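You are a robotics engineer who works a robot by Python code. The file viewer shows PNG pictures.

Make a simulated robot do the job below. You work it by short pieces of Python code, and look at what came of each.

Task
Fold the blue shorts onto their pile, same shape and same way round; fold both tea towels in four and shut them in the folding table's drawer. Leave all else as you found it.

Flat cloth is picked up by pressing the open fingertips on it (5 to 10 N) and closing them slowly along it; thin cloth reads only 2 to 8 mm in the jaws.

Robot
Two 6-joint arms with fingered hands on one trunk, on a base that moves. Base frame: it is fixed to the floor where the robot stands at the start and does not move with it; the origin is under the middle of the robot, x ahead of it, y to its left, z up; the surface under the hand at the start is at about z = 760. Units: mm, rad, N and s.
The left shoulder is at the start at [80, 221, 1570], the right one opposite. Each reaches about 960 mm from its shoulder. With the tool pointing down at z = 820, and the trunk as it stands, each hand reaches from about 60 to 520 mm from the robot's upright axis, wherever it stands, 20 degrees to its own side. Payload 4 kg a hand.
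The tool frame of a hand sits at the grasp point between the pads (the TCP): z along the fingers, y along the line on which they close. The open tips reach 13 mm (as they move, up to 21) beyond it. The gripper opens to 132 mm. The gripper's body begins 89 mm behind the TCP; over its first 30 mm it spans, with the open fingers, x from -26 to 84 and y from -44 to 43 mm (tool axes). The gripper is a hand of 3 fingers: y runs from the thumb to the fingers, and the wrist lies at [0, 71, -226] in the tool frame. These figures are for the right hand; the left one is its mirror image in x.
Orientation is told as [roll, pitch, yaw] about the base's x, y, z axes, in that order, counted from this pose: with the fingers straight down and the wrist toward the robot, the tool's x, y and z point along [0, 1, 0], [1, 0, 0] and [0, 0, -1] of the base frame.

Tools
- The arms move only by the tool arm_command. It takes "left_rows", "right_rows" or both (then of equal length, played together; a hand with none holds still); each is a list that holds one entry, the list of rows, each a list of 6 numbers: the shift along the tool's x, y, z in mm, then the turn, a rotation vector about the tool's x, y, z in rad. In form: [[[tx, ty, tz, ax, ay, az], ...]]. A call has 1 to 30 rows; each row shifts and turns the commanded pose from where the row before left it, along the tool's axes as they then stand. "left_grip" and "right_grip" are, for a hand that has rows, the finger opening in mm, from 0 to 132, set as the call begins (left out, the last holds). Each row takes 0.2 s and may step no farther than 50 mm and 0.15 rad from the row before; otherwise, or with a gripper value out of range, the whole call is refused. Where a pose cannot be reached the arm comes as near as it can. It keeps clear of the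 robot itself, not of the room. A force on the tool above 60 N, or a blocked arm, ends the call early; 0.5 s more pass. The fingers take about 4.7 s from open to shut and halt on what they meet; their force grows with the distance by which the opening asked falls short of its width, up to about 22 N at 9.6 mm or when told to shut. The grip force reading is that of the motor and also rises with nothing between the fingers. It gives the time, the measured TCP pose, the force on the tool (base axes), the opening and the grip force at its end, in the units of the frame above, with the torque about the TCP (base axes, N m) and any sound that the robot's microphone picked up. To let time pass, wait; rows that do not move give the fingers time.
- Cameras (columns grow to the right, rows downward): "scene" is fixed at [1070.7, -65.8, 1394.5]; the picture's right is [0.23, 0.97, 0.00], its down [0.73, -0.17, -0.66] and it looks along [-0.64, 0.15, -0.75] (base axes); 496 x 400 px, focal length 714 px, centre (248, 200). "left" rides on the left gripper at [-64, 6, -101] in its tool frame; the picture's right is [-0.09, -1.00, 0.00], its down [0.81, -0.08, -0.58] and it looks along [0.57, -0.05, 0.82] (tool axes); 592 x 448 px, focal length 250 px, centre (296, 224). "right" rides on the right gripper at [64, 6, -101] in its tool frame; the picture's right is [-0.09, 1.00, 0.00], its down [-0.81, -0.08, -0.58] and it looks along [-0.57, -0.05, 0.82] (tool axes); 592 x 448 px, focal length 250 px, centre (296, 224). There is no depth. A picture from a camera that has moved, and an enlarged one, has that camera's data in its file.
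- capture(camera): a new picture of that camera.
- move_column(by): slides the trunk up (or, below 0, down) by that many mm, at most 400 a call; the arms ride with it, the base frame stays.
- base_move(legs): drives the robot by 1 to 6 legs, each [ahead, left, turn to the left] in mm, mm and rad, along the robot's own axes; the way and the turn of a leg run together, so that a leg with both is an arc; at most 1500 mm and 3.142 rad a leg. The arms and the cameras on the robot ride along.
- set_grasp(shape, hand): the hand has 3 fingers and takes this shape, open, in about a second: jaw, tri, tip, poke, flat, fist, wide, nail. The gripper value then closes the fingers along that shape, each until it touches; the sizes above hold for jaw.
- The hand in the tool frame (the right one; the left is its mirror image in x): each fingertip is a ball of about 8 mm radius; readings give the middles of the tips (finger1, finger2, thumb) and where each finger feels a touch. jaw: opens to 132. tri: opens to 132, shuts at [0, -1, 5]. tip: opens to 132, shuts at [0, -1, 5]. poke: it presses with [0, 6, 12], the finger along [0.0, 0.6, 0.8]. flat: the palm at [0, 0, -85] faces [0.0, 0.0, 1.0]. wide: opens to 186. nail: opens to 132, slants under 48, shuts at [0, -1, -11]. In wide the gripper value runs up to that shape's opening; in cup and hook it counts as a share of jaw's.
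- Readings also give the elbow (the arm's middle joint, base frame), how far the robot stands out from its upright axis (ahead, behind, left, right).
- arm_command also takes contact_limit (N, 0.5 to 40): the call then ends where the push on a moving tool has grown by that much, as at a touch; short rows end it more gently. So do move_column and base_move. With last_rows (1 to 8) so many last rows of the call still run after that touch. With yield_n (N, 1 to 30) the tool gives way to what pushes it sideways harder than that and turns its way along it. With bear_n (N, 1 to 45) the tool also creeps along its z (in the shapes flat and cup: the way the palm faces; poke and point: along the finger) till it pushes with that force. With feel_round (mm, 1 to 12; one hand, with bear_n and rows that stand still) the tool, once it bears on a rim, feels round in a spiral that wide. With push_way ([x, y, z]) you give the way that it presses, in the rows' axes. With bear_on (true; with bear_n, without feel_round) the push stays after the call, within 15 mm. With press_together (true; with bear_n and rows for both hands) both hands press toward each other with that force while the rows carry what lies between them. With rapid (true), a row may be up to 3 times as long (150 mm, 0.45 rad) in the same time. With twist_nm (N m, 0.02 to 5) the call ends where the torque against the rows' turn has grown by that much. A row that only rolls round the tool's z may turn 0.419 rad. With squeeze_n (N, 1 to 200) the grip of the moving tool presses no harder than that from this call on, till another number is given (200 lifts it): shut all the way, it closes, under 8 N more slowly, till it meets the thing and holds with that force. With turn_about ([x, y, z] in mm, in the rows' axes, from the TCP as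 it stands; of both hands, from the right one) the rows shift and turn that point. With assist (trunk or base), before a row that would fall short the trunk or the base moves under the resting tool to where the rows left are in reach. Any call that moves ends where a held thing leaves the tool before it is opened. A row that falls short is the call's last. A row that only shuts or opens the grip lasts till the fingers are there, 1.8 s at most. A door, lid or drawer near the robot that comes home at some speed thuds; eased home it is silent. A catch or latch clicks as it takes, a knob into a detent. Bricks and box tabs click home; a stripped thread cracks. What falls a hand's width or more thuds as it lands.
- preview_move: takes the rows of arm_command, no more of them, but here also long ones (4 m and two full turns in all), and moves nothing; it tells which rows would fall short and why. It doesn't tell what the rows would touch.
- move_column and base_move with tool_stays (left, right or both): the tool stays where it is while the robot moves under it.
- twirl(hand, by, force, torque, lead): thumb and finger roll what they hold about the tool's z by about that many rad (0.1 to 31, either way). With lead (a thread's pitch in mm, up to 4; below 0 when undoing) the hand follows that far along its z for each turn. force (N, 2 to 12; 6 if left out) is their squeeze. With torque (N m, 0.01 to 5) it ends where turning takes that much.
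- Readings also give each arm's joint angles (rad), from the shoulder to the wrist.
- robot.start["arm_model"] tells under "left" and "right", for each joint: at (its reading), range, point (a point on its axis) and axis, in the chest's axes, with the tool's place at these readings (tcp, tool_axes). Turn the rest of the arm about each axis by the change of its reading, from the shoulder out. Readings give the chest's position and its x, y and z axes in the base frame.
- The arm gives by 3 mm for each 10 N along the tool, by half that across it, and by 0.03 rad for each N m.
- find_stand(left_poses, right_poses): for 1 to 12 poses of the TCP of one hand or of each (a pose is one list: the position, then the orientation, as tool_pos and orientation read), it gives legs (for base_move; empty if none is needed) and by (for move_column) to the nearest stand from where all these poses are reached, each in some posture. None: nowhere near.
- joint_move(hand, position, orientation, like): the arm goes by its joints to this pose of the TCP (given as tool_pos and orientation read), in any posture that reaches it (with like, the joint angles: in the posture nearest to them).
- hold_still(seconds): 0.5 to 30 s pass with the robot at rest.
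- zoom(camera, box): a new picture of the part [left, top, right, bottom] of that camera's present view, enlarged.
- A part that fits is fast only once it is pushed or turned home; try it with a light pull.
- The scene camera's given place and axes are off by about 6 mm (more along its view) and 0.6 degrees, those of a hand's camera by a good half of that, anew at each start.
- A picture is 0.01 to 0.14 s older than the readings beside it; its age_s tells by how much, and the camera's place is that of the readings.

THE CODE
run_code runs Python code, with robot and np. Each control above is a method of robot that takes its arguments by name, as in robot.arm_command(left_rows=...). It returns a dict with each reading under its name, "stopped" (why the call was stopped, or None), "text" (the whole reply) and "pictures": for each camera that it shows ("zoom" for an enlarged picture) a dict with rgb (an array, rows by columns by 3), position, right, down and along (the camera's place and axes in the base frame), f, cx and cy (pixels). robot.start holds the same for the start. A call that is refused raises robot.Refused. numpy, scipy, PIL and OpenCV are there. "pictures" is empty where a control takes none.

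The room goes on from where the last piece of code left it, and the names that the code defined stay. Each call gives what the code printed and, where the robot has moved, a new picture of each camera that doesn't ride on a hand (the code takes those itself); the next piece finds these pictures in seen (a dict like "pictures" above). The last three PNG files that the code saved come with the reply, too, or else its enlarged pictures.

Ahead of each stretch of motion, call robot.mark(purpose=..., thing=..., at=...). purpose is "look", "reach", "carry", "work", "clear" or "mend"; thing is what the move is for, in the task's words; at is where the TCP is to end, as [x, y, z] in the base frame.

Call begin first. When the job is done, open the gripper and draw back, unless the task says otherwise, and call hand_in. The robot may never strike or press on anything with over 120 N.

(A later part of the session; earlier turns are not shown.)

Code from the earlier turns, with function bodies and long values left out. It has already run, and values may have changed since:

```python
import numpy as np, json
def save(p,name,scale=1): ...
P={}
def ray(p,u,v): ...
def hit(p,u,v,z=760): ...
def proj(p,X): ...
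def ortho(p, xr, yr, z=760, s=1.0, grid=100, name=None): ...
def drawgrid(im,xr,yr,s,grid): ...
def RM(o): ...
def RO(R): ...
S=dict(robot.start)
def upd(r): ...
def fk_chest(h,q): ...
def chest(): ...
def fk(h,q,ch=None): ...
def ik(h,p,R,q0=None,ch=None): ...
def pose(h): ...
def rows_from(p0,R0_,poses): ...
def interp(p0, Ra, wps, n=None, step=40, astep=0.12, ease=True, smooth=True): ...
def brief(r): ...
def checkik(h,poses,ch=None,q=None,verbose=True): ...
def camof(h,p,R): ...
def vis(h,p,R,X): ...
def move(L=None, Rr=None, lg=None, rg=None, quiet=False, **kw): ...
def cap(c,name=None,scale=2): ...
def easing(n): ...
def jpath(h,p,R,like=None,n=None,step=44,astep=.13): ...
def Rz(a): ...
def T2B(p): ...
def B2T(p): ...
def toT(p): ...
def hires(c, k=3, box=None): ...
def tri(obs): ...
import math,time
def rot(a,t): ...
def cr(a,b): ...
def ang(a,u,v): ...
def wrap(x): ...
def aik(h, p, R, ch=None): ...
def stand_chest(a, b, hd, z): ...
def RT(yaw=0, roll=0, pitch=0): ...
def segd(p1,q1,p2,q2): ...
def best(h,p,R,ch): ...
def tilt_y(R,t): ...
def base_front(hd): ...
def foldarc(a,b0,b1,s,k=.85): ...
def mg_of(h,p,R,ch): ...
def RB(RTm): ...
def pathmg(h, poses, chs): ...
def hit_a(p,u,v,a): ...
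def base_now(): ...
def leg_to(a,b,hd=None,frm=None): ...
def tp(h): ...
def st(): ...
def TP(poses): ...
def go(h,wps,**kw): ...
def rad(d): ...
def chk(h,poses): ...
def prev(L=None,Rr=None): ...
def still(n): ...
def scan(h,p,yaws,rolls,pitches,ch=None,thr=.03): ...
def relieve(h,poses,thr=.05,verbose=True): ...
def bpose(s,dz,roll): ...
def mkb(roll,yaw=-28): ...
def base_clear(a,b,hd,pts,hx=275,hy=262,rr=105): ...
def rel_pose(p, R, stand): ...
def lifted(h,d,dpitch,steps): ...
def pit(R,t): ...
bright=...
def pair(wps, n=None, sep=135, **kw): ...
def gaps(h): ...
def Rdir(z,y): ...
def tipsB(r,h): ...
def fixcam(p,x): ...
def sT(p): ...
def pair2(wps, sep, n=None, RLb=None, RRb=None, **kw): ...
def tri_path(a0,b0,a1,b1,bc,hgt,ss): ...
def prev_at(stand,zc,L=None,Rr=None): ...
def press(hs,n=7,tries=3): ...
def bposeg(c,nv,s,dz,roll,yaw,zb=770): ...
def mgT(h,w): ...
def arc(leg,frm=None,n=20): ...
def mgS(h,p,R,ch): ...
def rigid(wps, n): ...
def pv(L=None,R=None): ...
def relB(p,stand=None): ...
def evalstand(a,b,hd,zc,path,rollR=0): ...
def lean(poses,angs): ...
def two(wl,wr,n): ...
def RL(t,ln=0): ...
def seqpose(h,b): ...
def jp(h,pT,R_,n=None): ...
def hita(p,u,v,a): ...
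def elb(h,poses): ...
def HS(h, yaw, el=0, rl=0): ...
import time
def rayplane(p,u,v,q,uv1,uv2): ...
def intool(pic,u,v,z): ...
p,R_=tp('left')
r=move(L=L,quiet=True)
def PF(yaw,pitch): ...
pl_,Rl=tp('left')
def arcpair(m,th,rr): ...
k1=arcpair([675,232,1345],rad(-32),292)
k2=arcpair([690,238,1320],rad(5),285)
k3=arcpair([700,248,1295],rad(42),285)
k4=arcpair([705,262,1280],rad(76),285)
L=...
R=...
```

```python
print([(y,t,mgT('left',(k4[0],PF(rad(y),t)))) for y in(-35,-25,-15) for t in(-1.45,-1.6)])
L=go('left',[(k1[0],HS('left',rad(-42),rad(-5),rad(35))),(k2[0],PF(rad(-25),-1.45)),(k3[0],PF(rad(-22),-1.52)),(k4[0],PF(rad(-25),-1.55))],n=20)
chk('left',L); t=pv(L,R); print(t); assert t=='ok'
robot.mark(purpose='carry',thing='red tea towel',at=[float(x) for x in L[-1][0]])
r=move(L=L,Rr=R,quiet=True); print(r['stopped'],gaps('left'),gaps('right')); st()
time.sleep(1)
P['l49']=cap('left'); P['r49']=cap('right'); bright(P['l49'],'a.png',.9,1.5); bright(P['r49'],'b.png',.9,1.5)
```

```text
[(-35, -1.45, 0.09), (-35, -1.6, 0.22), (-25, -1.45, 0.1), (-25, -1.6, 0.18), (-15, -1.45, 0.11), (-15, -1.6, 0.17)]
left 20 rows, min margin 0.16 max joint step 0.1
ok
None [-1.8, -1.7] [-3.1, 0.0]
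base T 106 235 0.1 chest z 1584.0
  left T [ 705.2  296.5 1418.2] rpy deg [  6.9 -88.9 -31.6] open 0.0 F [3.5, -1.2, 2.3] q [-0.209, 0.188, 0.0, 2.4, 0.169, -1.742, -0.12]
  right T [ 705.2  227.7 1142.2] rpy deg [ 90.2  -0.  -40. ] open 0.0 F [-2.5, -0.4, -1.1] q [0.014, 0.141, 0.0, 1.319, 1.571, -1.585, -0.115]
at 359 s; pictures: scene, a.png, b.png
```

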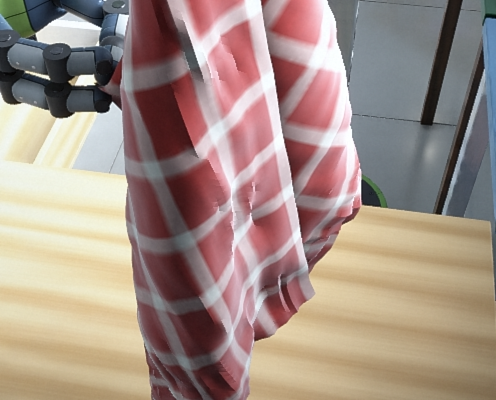

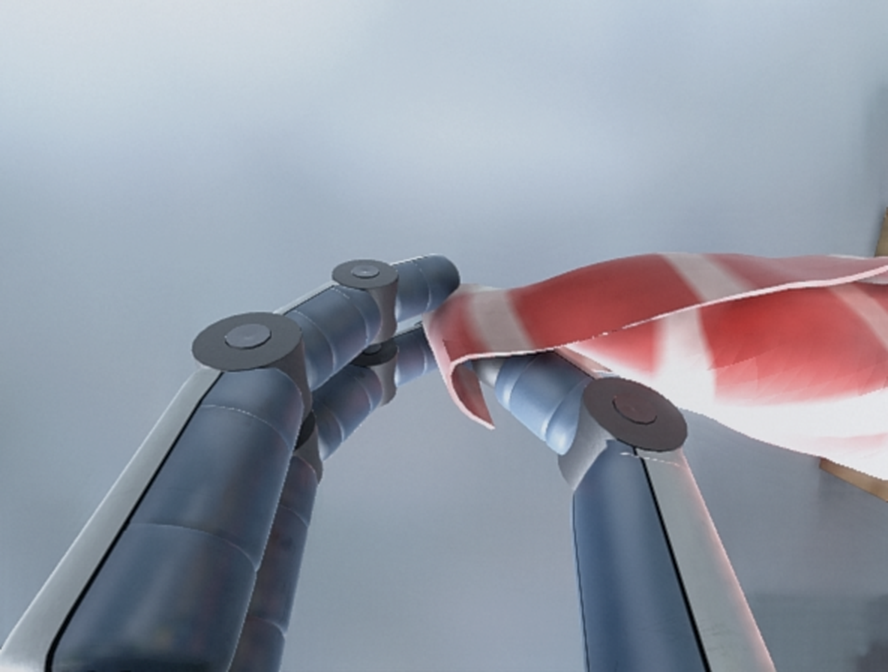

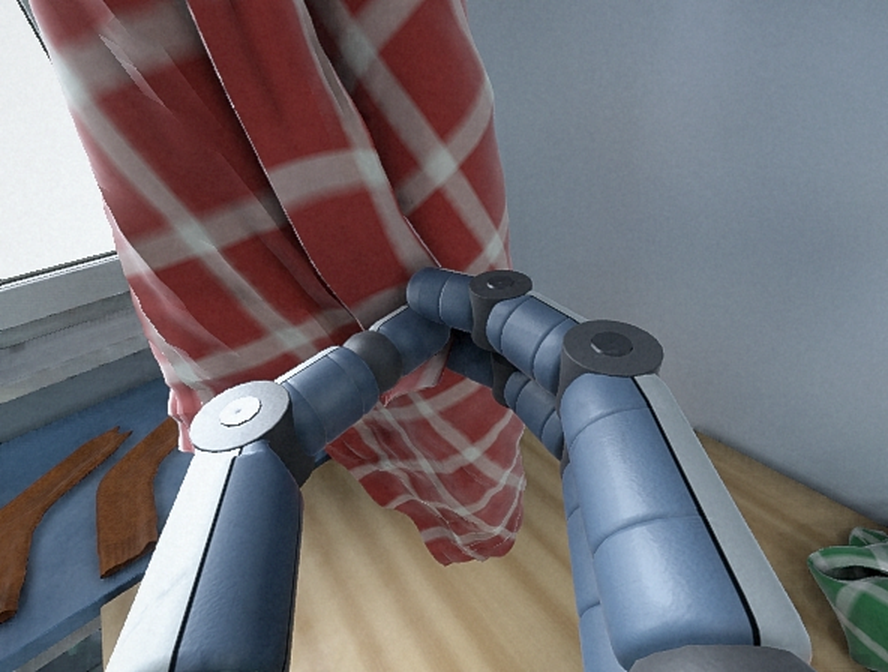

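```python
p,R_=tp('right')
R=TP([(p,R_)]*3+interp(p,R_,[(p-90*R_[:,2]+[0,0,-10],R_)],n=6)); chk('right',R)
robot.mark(purpose='clear',thing='red tea towel',at=[float(x) for x in R[-1][0]])
r=move(Rr=R,rg=40,quiet=True); print(r['stopped'],gaps('left')); st()
time.sleep(2)
P['r50']=cap('right'); P['s50']=cap('scene'); bright(P['r50'],'a.png',.8,2); bright(P['s50'],'b.png',.9,2)
```

```text
right 9 rows, min margin 0.24 max joint step 0.04
None [-1.8, -1.7]
base T 106 235 0.1 chest z 1584.0
  left T [ 704.2  296.5 1418.5] rpy deg [  7.8 -89.  -32.7] open 0.0 F [3.3, -1.6, 2.2] q [-0.208, 0.188, 0.0, 2.402, 0.173, -1.742, -0.124]
  right T [ 647.2  158.8 1132.6] rpy deg [ 90.1  -0.  -40. ] open 40.5 F [-1.2, 0.2, -0.7] q [0.201, 0.007, 0.0, 1.452, 1.548, -1.77, -0.119]
at 364 s; pictures: scene, a.png, b.png
```

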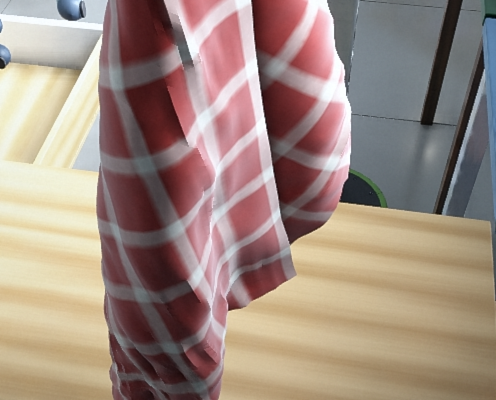

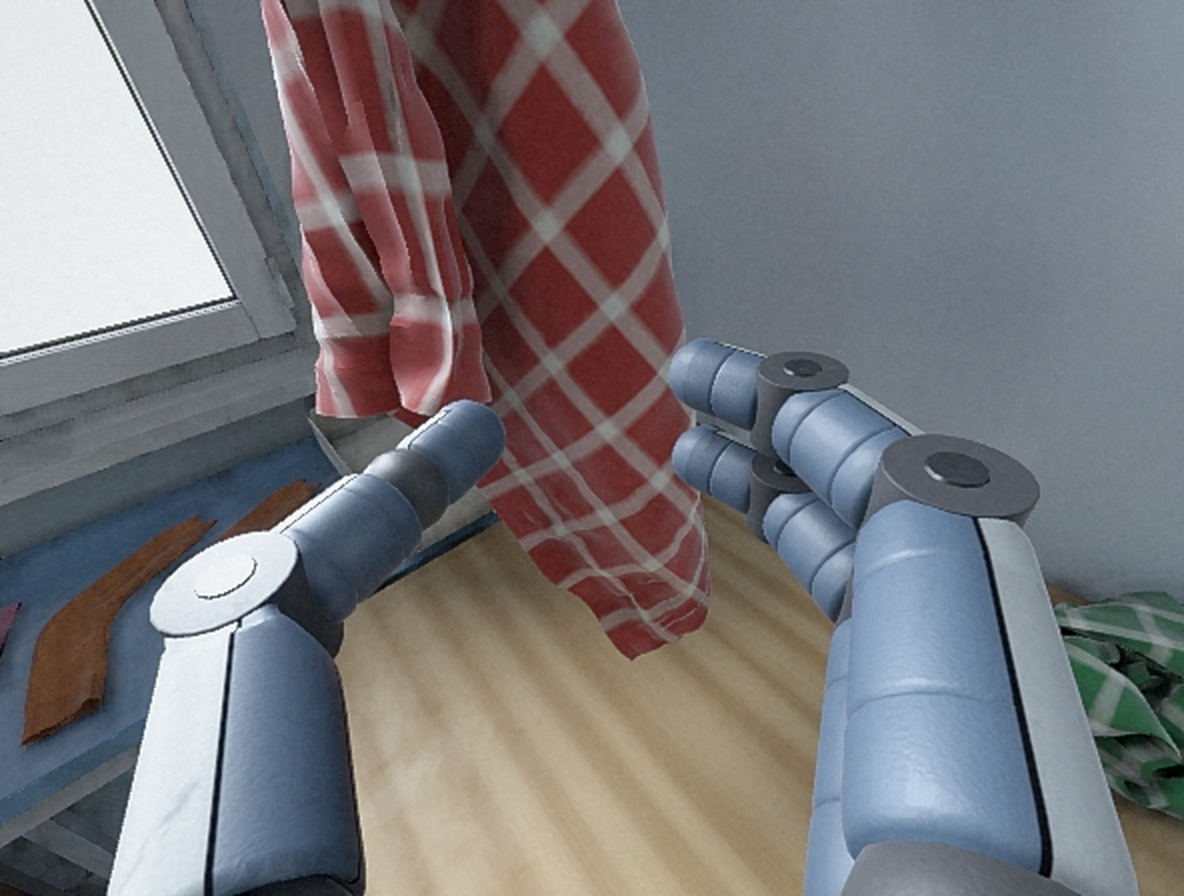

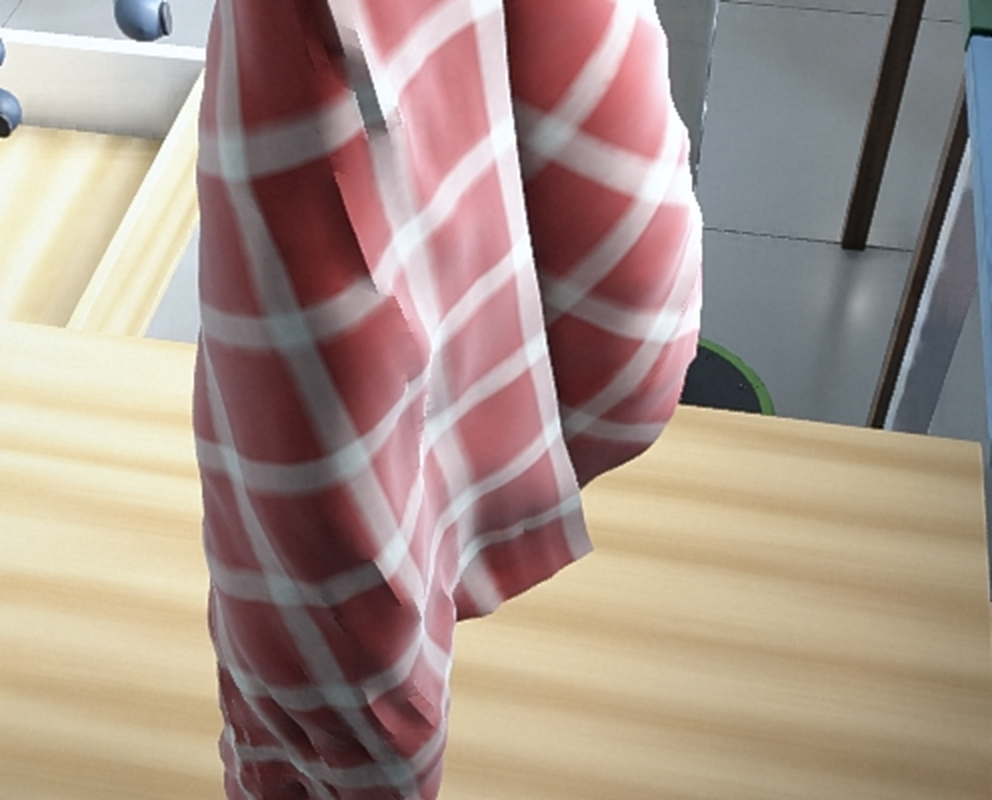

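```python
z1=robot.zoom(camera='right',box=[130,100,300,240])['pictures']['zoom']; bright(z1,'a.png',.75,2)
z2=robot.zoom(camera='right',box=[100,0,380,210])['pictures']['zoom']; bright(z2,'b.png',.75,2)
P['l50']=cap('left'); bright(P['l50'],'c.png',.9,1.5)
```

```text
at 367 s; pictures: a.png, b.png, c.png
```

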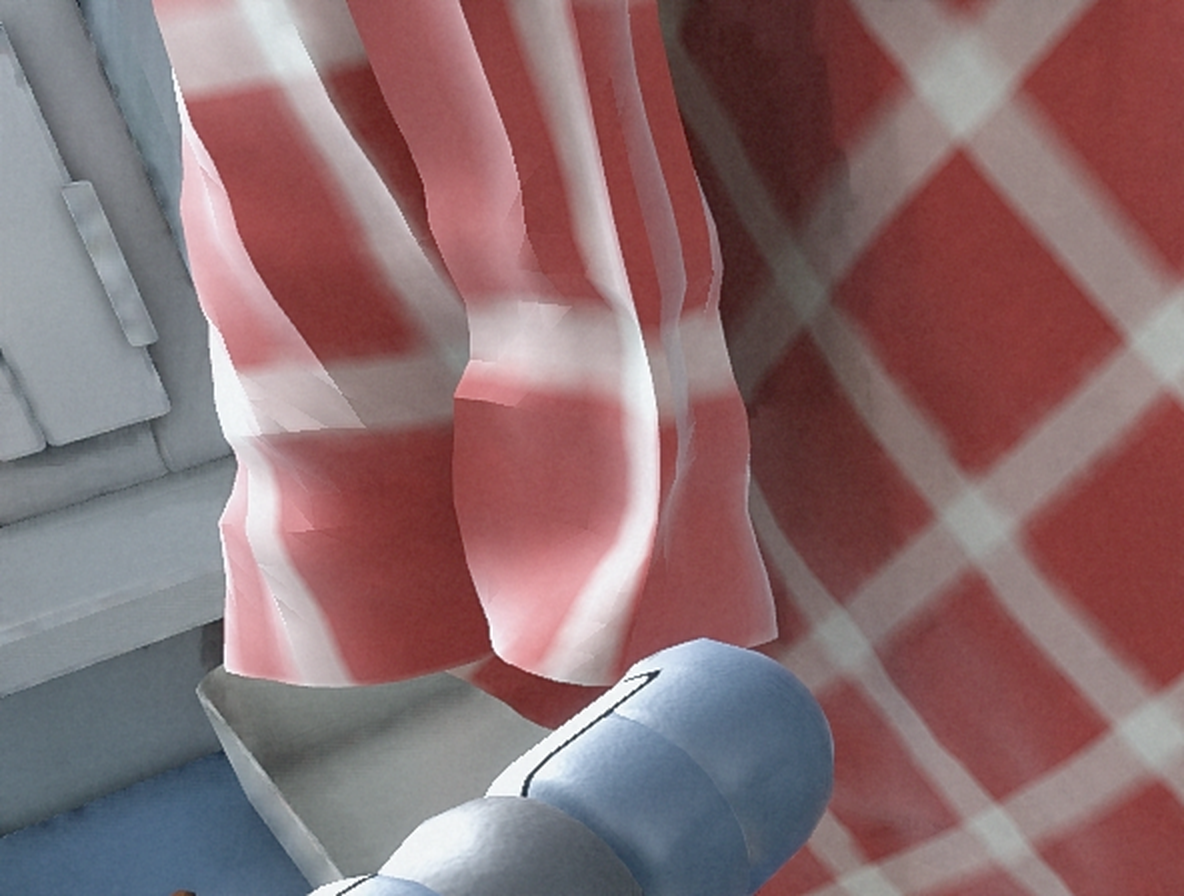

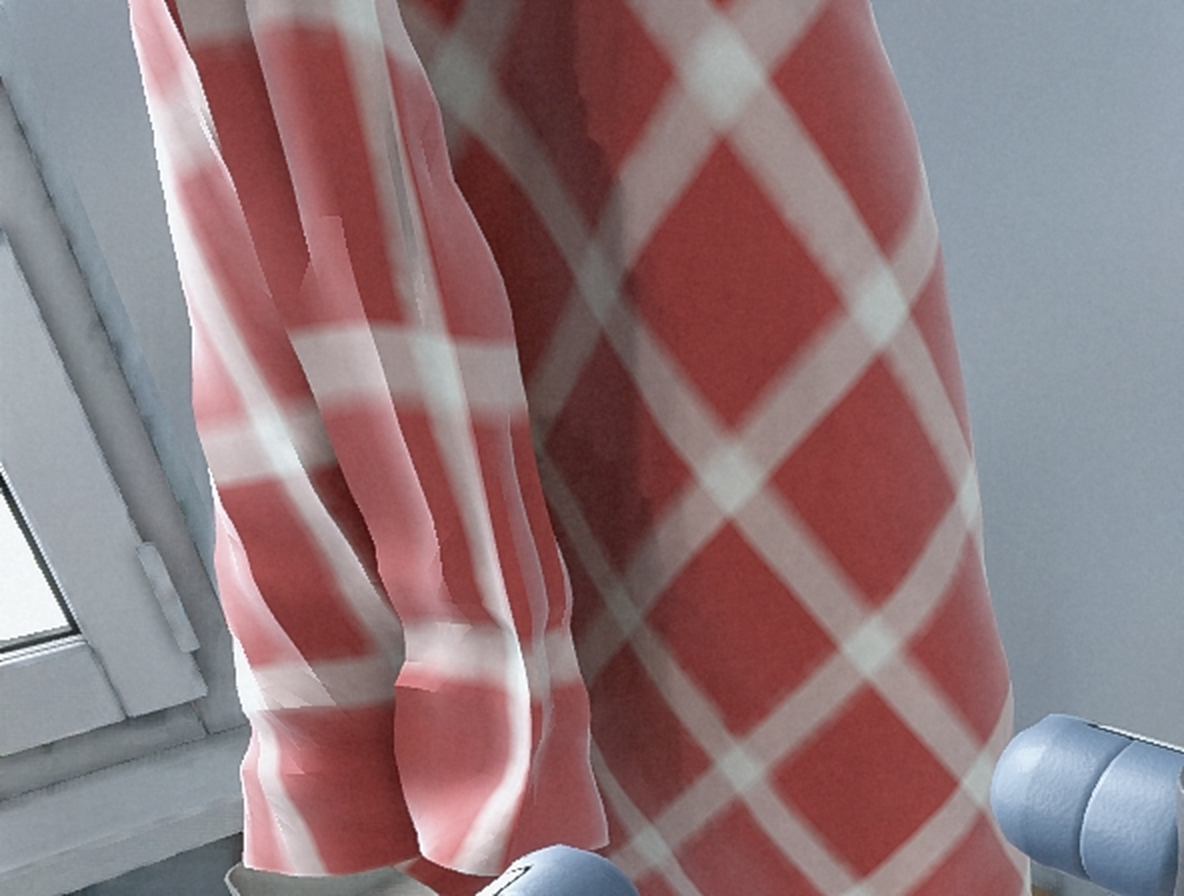

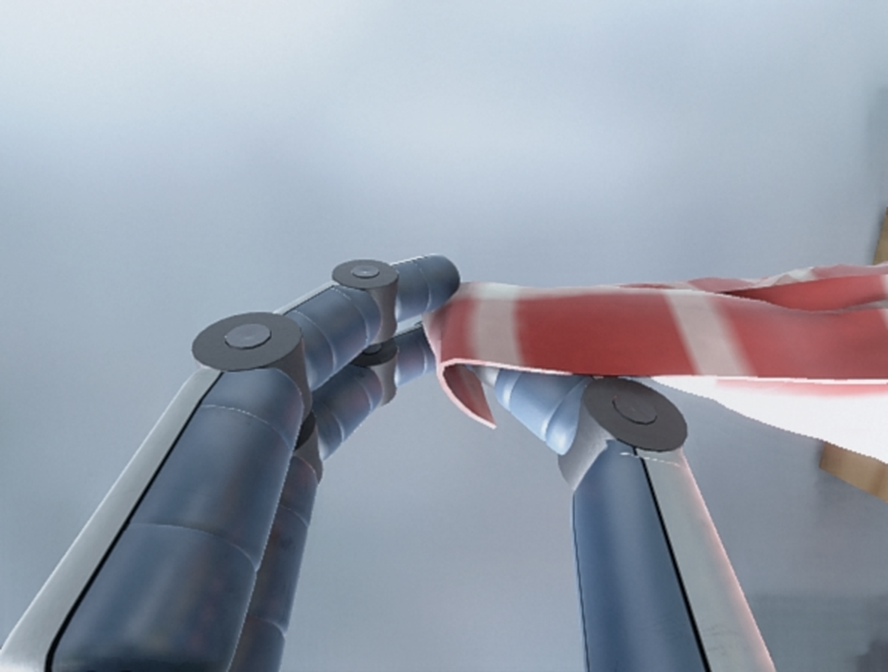

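```python
Z1=toT(z1); Z2=toT(z2); o=np.array(Z2['position']); print(o)
for rr in(150,170,190,210):
    out=[]
    for u,v in[(422,855),(405,655),(305,362),(250,10)]:
        d=ray(Z2,u/2,v/2); out.append((o+d*rr/np.linalg.norm(d[:2])).round())
    print(rr,out)
pl_,Rl=tp('left')
print([(y,mgT('left',(pl_,PF(rad(y),-1.55)))) for y in(-10,0,10,20,30,40)])
print([(y,mgT('left',(pl_+[20,-30,-20],PF(rad(y),-1.55)))) for y in(-10,0,10,20,30,40)])
for pos in[(690,270,1125),(620,260,1125),(710,240,1105),(640,230,1105)]:
    print(pos,[(y,mgT('right',(pos,HS('right',rad(y),0)))) for y in(-30,-20,-10,0,10,20,30)])
```

```text
[ 586.54606529   76.37252971 1198.1       ]
150 [array([ 622.,  222., 1127.]), array([ 628.,  220., 1155.]), array([ 628.,  220., 1189.]), array([ 633.,  219., 1220.])]
170 [array([ 627.,  242., 1117.]), array([ 634.,  240., 1149.]), array([ 634.,  240., 1188.]), array([ 640.,  238., 1222.])]
190 [array([ 632.,  261., 1107.]), array([ 640.,  259., 1144.]), array([ 639.,  259., 1187.]), array([ 646.,  257., 1225.])]
210 [array([ 636.,  280., 1098.]), array([ 645.,  278., 1138.]), array([ 645.,  278., 1186.]), array([ 652.,  276., 1228.])]
[(-10, 0.18), (0, 0.22), (10, 0.2), (20, 0.14), (30, 0.08), (40, 0.02)]
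[(-10, 0.29), (0, 0.32), (10, 0.27), (20, 0.21), (30, 0.14), (40, 0.07)]
(690, 270, 1125) [(-30, 0.11), (-20, 0.18), (-10, 0.53), (0, 0.45), (10, 1.0), (20, 1.03), (30, 1.01)]
(620, 260, 1125) [(-30, 0.05), (-20, 0.1), (-10, 0.3), (0, -0.24), (10, 0.86), (20, 0.87), (30, 0.91)]
(710, 240, 1105) [(-30, 0.24), (-20, 0.41), (-10, 0.05), (0, 0.59), (10, 0.97), (20, 1.1), (30, 0.91)]
(640, 230, 1105) [(-30, 0.16), (-20, 0.28), (-10, 0.44), (0, 0.32), (10, 0.89), (20, 0.92), (30, 0.91)]
at 367 s; pictures: none, as the robot has not moved
```

```python
L=go('left',[([724,270,1418],PF(rad(10),-1.55))],n=12)
for el in(-20,-10,0,10,20):
    R=go('right',[([590,175,1122],HS('right',rad(30),rad(el/2))),([560,212,1116],HS('right',rad(8),rad(el)))],n=12)
    R2=R+TP(interp([560,212,1116],HS('right',rad(8),rad(el)),[(np.array([695,228,1116]),HS('right',rad(8),rad(el)))],n=5))
    print(el,end=' '); chk('right',R2); print(aik('right',*R2[-1])[0][0].round(2),aik('right',*R[-1])[0][0].round(2))
```

```text
-20 right 17 rows, min margin 0.27 max joint step 0.2
[-0.35 -0.14  0.    1.77  0.98 -0.61  0.77] [-0.51 -0.48  0.    2.04  0.93 -0.44  0.82]
-10 right 17 rows, min margin 0.27 max joint step 0.19
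[-0.36 -0.15  0.    1.68  1.37 -0.5   0.27] [-0.52 -0.49  0.    1.94  1.52 -0.32  0.12]
0 right 17 rows, min margin 0.27 max joint step 0.18
[-0.36 -0.14  0.    1.55  1.87 -0.5  -0.33] [-0.53 -0.47  0.    1.8   2.21 -0.38 -0.67]
10 right 17 rows, min margin 0.27 max joint step 0.21
[-0.36 -0.1   0.    1.39  2.24 -0.64 -0.82] [-0.52 -0.42  0.    1.65  2.52 -0.57 -1.1 ]
20 right 17 rows, min margin 0.22 max joint step 0.19
[-0.35 -0.02  0.    1.18  2.44 -0.84 -1.14] [-0.51 -0.35  0.    1.48  2.64 -0.79 -1.33]
at 367 s; pictures: none, as the robot has not moved
```

```python
R=go('right',[([590,172,1124],HS('right',rad(30),0)),([555,208,1120],HS('right',rad(8),0))],n=12)
chk('left',L); t=pv(L,R); print(t); assert t=='ok'
robot.mark(purpose='reach',thing='red tea towel',at=[float(x) for x in T2B([695,228,1116])])
r=move(L=L,Rr=R,rg=28,quiet=True); print(r['stopped'],gaps('left')); st()
time.sleep(2)
P['r51']=cap('right'); P['s51']=cap('scene'); bright(P['r51'],'a.png',.8,2); bright(P['s51'],'b.png',.9,2)
```

```text
left 12 rows, min margin 0.18 max joint step 0.08
ok
None [-1.8, -1.7]
base T 106 235 0.1 chest z 1584.0
  left T [ 724.6  269.5 1417.9] rpy deg [  0.2 -88.4   9.6] open 0.0 F [2.3, 0.8, 2.1] q [-0.618, 0.328, 0.0, 2.185, -0.576, -1.799, 0.443]
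  right T [ 554.9  207.4 1119.7] rpy deg [ 90.    0.1 -82.2] open 29.2 F [-2.0, -2.1, -0.3] q [-0.541, -0.496, 0.0, 1.833, 2.231, -0.374, -0.695]
at 371 s; pictures: scene, a.png, b.png
```

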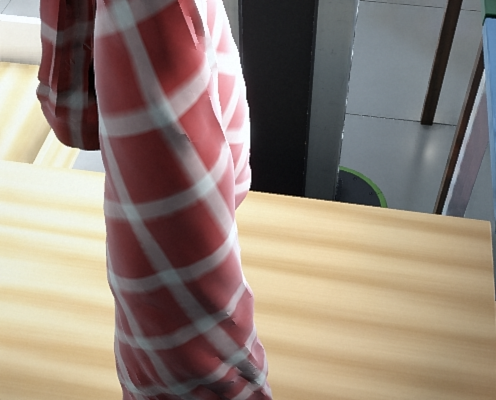

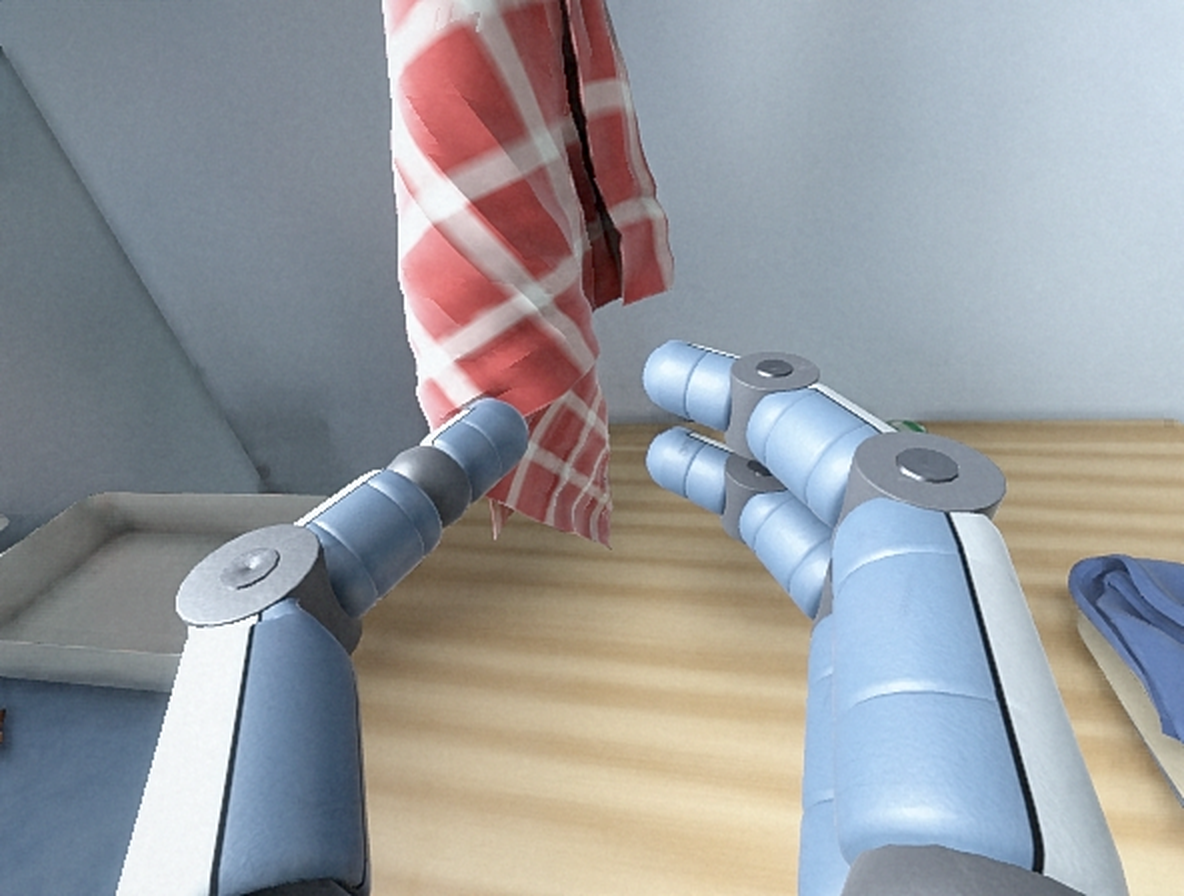

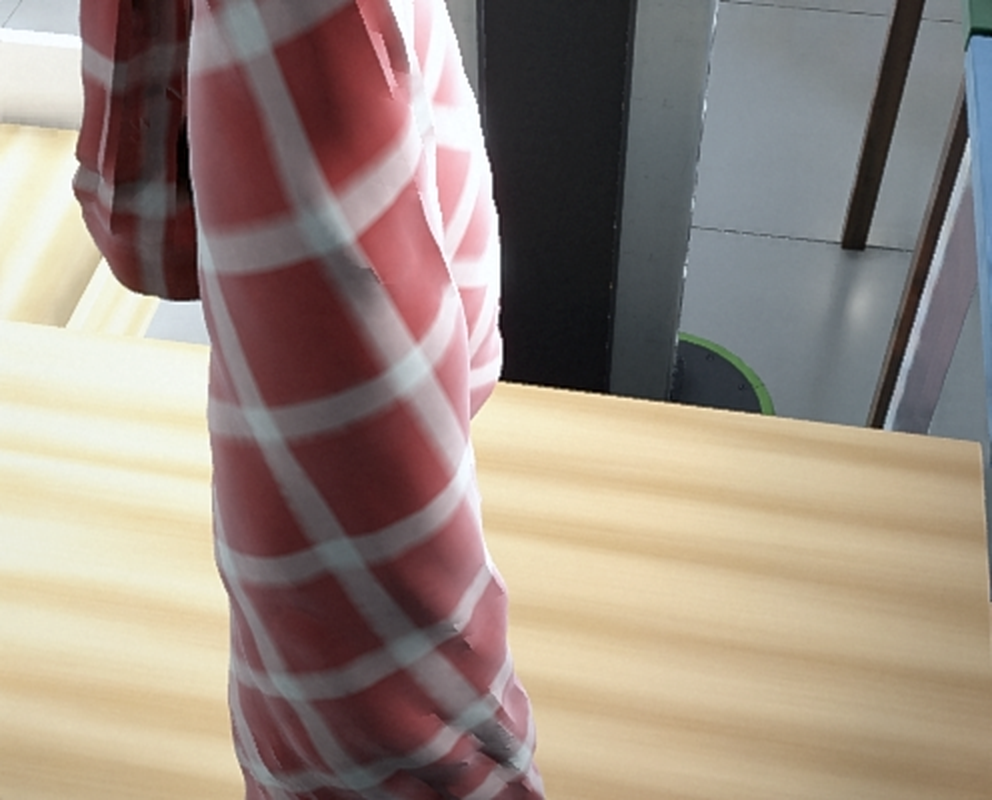

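```python
z1=robot.zoom(camera='right',box=[255,50,375,170])['pictures']['zoom']; bright(z1,'a.png',.8,2)
z2=robot.zoom(camera='scene',box=[0,0,200,180])['pictures']['zoom']; bright(z2,'b.png',.6,2)
pr=toT(P['r51']); ps=sT(P['s51']); print(pr['position'])
for a in(660,680,700,720,740):
    X=hita(pr,625/2,304/2,a); Y=hita(pr,673/2,287/2,a); print(X.round(),(proj(ps,X)[0]*2).round(),Y.round(),(proj(ps,Y)[0]*2).round())
```

```text
[ 454.90527376  186.66465094 1185.3       ]
[ 660.  208. 1114.] [193. 132.] [ 660.  188. 1120.] [131. 110.]
[ 680.  210. 1107.] [183. 189.] [ 680.  188. 1113.] [113. 165.]
[ 700.  212. 1100.] [173. 248.] [ 700.  188. 1107.] [ 95. 222.]
[ 720.  214. 1093.] [162. 309.] [ 720.  188. 1101.] [ 76. 281.]
[ 740.  216. 1086.] [151. 373.] [ 740.  188. 1094.] [ 57. 342.]
at 371 s; pictures: a.png, b.png
```

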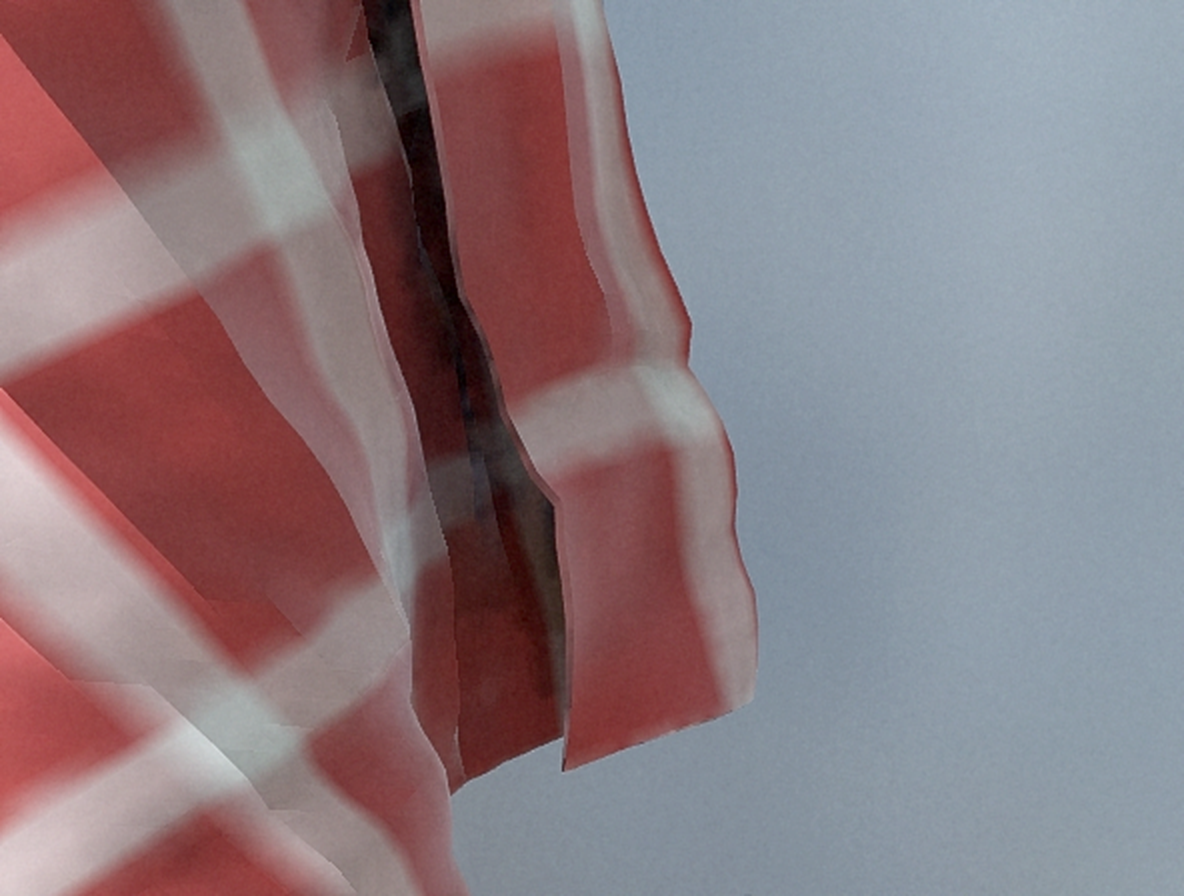

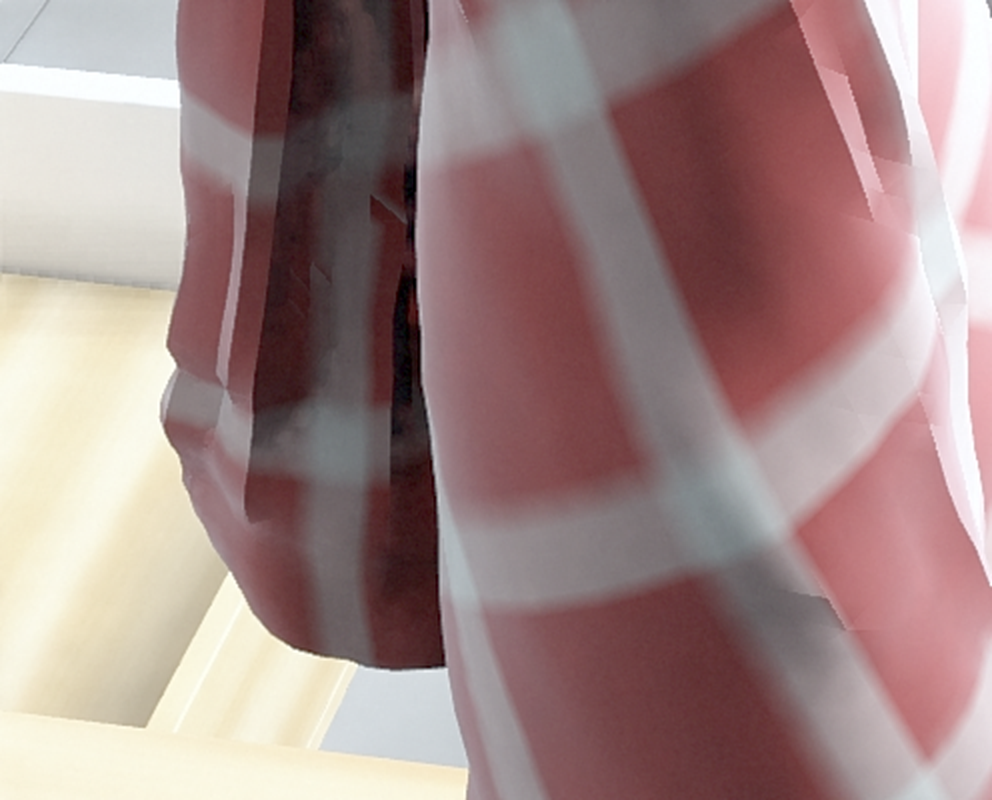

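```python
Z1=toT(z1); Z2=sT(z2)
K,e=tri([(Z1,690/2,325/2),(Z2,168/2,348/2)]); print('kink',K,e)
K2,e=tri([(Z1,722/2,415/2),(Z2,162/2,402/2)]); print('stripe at silhouette',K2,e)
for a in(655,665,675,685,695):
    print(a,[hita(Z1,u/2,v/2,a).round() for u,v in[(564,771),(558,505),(520,440),(425,45),(740,707),(690,405),(410,650),(455,790)]])
```

```text
kink [ 717.05928551  196.67712083 1147.9089045 ] [1.4, 1.4]
stripe at silhouette [ 715.72766307  192.82421969 1137.52502387] [1.3, 1.3]
655 [array([ 655.,  208., 1114.]), array([ 655.,  207., 1142.]), array([ 655.,  210., 1148.]), array([ 655.,  217., 1182.]), array([ 655.,  189., 1120.]), array([ 655.,  194., 1150.]), array([ 655.,  224., 1128.]), array([ 655.,  220., 1113.])]
665 [array([ 665.,  209., 1111.]), array([ 665.,  208., 1140.]), array([ 665.,  212., 1146.]), array([ 665.,  218., 1182.]), array([ 665.,  189., 1117.]), array([ 665.,  194., 1149.]), array([ 665.,  226., 1126.]), array([ 665.,  222., 1109.])]
675 [array([ 675.,  210., 1107.]), array([ 675.,  209., 1138.]), array([ 675.,  213., 1145.]), array([ 675.,  220., 1181.]), array([ 675.,  189., 1114.]), array([ 675.,  194., 1147.]), array([ 675.,  227., 1123.]), array([ 675.,  224., 1106.])]
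685 [array([ 685.,  211., 1104.]), array([ 685.,  210., 1135.]), array([ 685.,  214., 1143.]), array([ 685.,  221., 1181.]), array([ 685.,  189., 1111.]), array([ 685.,  195., 1145.]), array([ 685.,  229., 1120.]), array([ 685.,  225., 1102.])]
695 [array([ 695.,  212., 1100.]), array([ 695.,  211., 1133.]), array([ 695.,  215., 1141.]), array([ 695.,  222., 1181.]), array([ 695.,  189., 1108.]), array([ 695.,  195., 1143.]), array([ 695.,  231., 1117.]), array([ 695.,  227., 1098.])]
at 371 s; pictures: none, as the robot has not moved
```

```python
Q=HS('right',rad(13),0)
R=go('right',[([668,197,1121],Q)],n=6); chk('right',R); t=pv(None,R); print(t); assert t=='ok'
robot.mark(purpose='reach',thing='red tea towel',at=[float(x) for x in T2B([707,200,1121])])
r=move(Rr=R,quiet=True); print(r['stopped']); st()
time.sleep(.7)
P['r52']=cap('right'); bright(P['r52'],'a.png',.8,2)
z1=robot.zoom(camera='right',box=[200,100,400,280])['pictures']['zoom']; bright(z1,'b.png',.8,2)
```

```text
right 6 rows, min margin 0.69 max joint step 0.15
ok
None
base T 106 235 0.1 chest z 1584.0
  left T [ 724.3  269.8 1418.1] rpy deg [ -0.3 -88.4  10.1] open 0.0 F [2.4, 0.6, 2.3] q [-0.62, 0.326, 0.0, 2.189, -0.578, -1.799, 0.443]
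  right T [ 667.6  197.6 1121.4] rpy deg [ 89.7   0.1 -76.6] open 29.2 F [-2.9, -1.3, -0.6] q [-0.218, -0.232, 0.0, 1.658, 1.735, -0.724, -0.216]
at 372 s; pictures: scene, a.png, b.png
```

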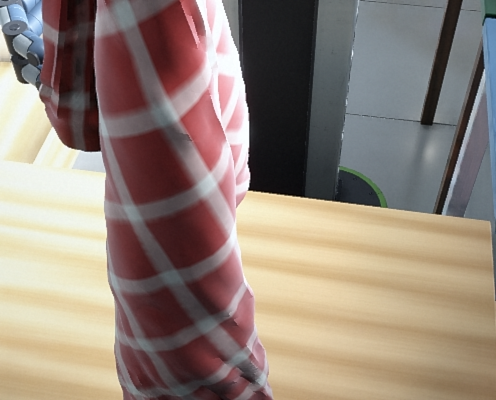

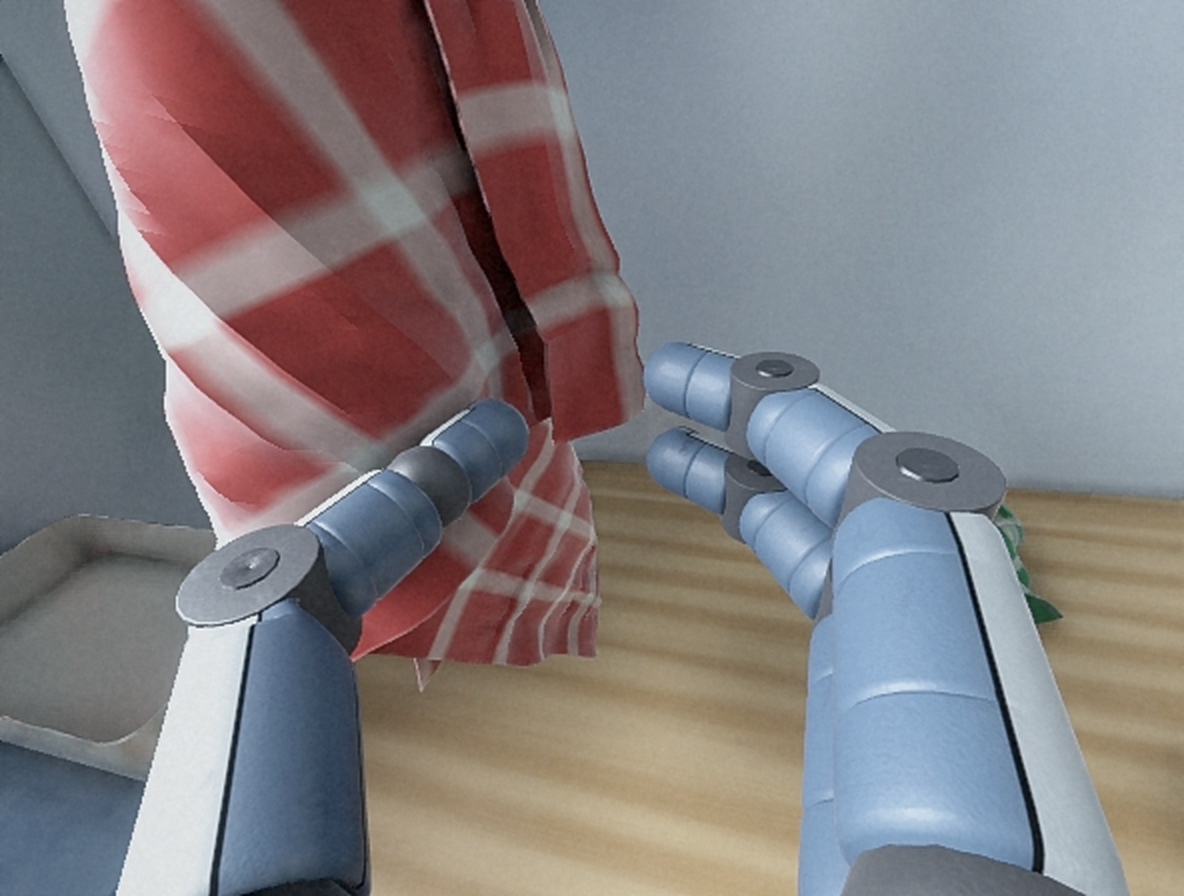

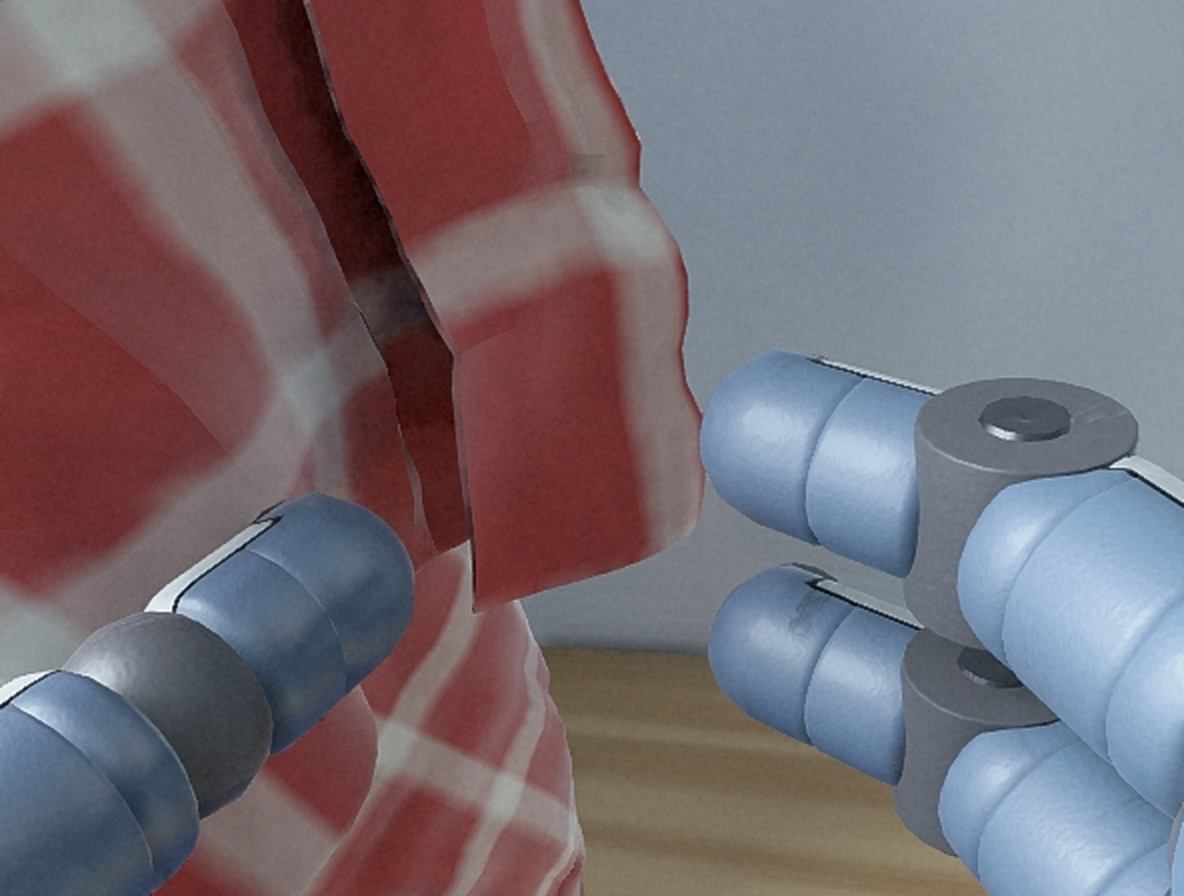

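```python
Z3=toT(z1); p,R_=tp('right')
for nm,(u1,v1,u2,v2) in dict(corner=(564,771,474,612),edgekink=(558,503,455,352),stripe_b=(735,709,668,551),kink=(690,325,640,145),lobe=(400,555,300,390)).items():
    X,e=tri([(Z1,u1/2,v1/2),(Z3,u2/2,v2/2)]); print(nm,X.round(1),e,(R_.T@(X-p)).round(1))
print(S['right_fingertips'])
```

```text
corner [ 679.2  211.6 1106.6] [1.1, 1.1] [-14.7 -10.8  14.5]
edgekink [ 682.3  210.3 1137. ] [0.9, 0.9] [15.7 -9.  17.2]
stripe_b [ 689.6  190.8 1109.6] [1.0, 1.0] [-11.7  11.7  19.8]
kink [ 707.8  195.5 1150.3] [0.5, 0.5] [29.1 11.4 38.5]
lobe [ 683.5  229.4 1132.1] [0.7, 0.7] [ 10.7 -27.3  22.7]
[[11.9, 22.4, 5.3], [-11.7, 22.6, 4.9], [0.6, -22.4, 3.7]]
at 372 s; pictures: none, as the robot has not moved
```

```python
R=go('right',[(p+R_@np.array([3,0,27]),R_)],n=4)
r=move(Rr=R,quiet=True); print(r['stopped'])
z1=robot.zoom(camera='right',box=[200,130,400,310])['pictures']['zoom']; bright(z1,'b.png',.8,1.6)
p4,R4=tp('right'); Z4=toT(z1)
```

```text
None
at 374 s; pictures: scene, b.png
```

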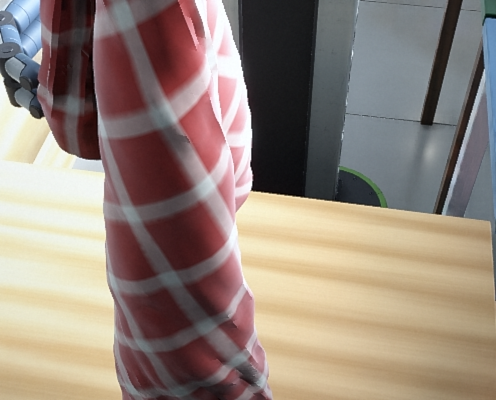

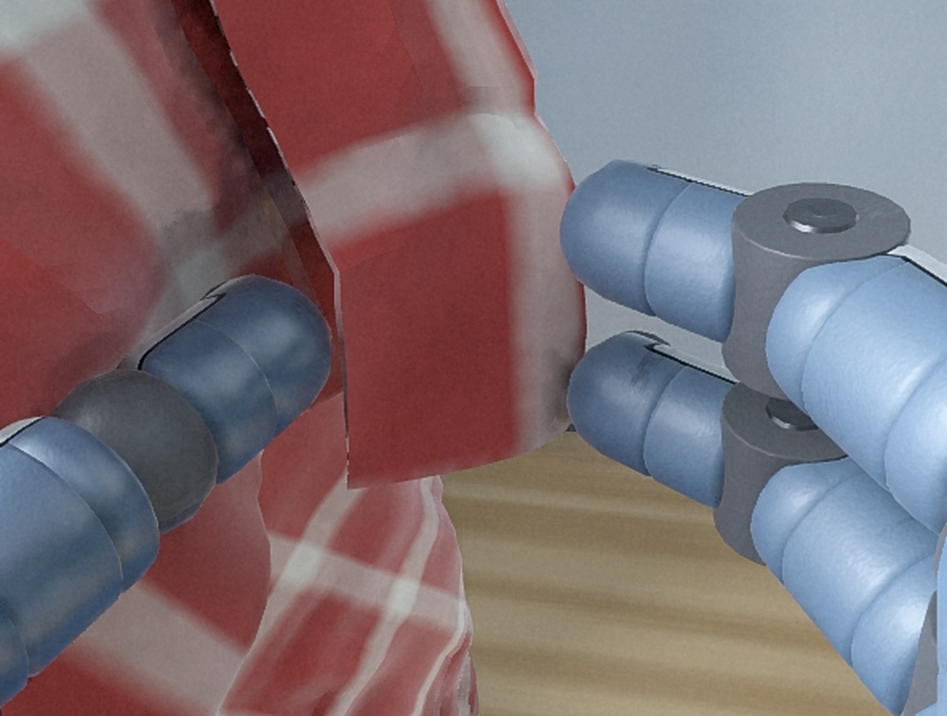

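```python
def itool(pic,u,v,z,p,R_):
    o=R_.T@(np.array(pic['position'])-p); d=R_.T@ray(pic,u,v); return o+d*(z-o[2])/d[2]
for z in(-15,-10,-5,0,5,10,15):
    A_=itool(Z4,349/1.6,488/1.6,z,p4,R4); B_=itool(Z4,338/1.6,272/1.6,z+2.5,p4,R4); C_=itool(Z4,520/1.6,452/1.6,z+8,p4,R4); print(z,A_.round(1),B_.round(1),round(np.linalg.norm(A_-B_),1),C_.round(1))
for z in(14,20,26,32):
    A_=itool(Z3,474/2,612/2,z,p,R_); B_=itool(Z3,455/2,352/2,z+2.5,p,R_); print(z,A_.round(1),round(np.linalg.norm(A_-B_),1))
zs=sT(robot.zoom(camera='scene',box=[0,0,200,180])['pictures']['zoom']); bright(zs,'a.png',.6,2)
```

```text
-15 [ -9.9 -12.8 -15. ] [ 17.   -9.8 -12.5] 27.2 [-13.1   7.3  -7. ]
-10 [-14.3 -13.9 -10. ] [ 14.3 -10.8  -7.5] 28.8 [-17.2   7.3  -2. ]
-5 [-18.6 -15.   -5. ] [ 11.6 -11.7  -2.5] 30.5 [-21.4   7.3   3. ]
0 [-22.9 -16.2   0. ] [  8.9 -12.6   2.5] 32.1 [-25.5   7.4   8. ]
5 [-27.3 -17.3   5. ] [  6.2 -13.6   7.5] 33.7 [-29.6   7.4  13. ]
10 [-31.6 -18.4  10. ] [  3.4 -14.5  12.5] 35.4 [-33.8   7.4  18. ]
15 [-36.  -19.6  15. ] [  0.7 -15.5  17.5] 37.0 [-37.9   7.4  23. ]
14 [-13.4 -11.5  14. ] 30.3
20 [-17.5 -12.5  20. ] 32.0
26 [-21.6 -13.4  26. ] 33.6
32 [-25.7 -14.4  32. ] 35.2
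at 374 s; pictures: a.png
```

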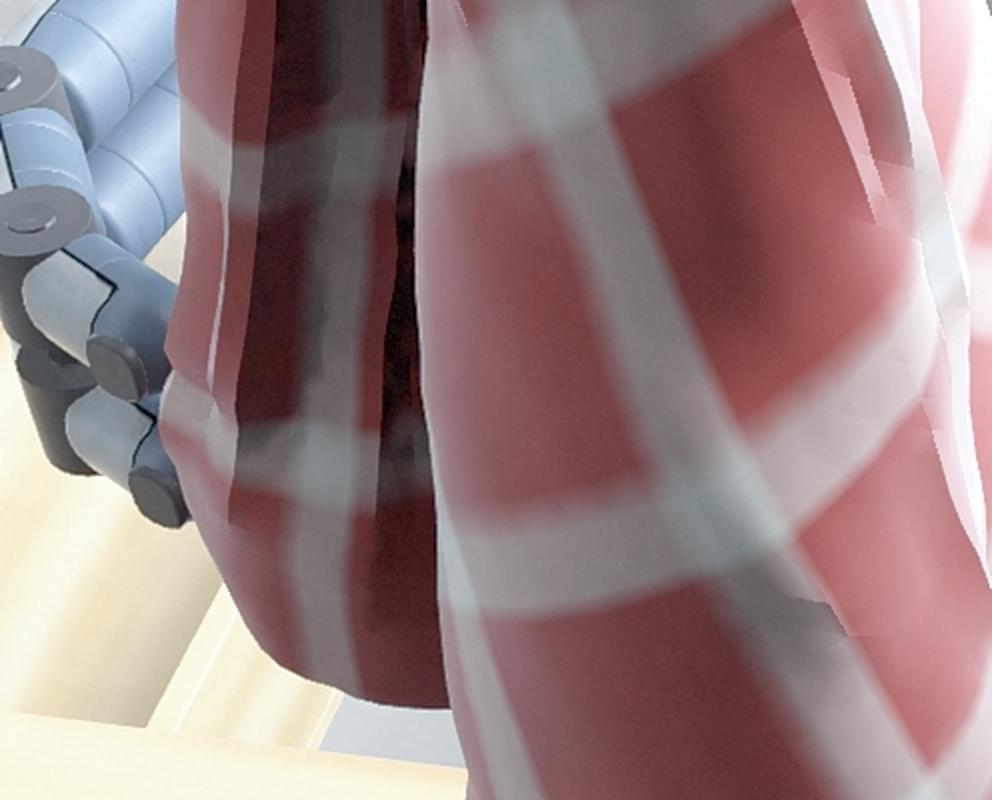

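```python
R=go('right',[(p4+R4@np.array([0,4,3]),R4),(p4+R4@np.array([-1,4,15]),R4)],n=4)
r=move(Rr=R,rg=38,quiet=True); print(r['stopped'])
z1=robot.zoom(camera='right',box=[200,130,400,310])['pictures']['zoom']; bright(z1,'b.png',.8,1.6)
p4,R4=tp('right'); Z4=toT(z1)
```

```text
None
at 375 s; pictures: scene, b.png
```

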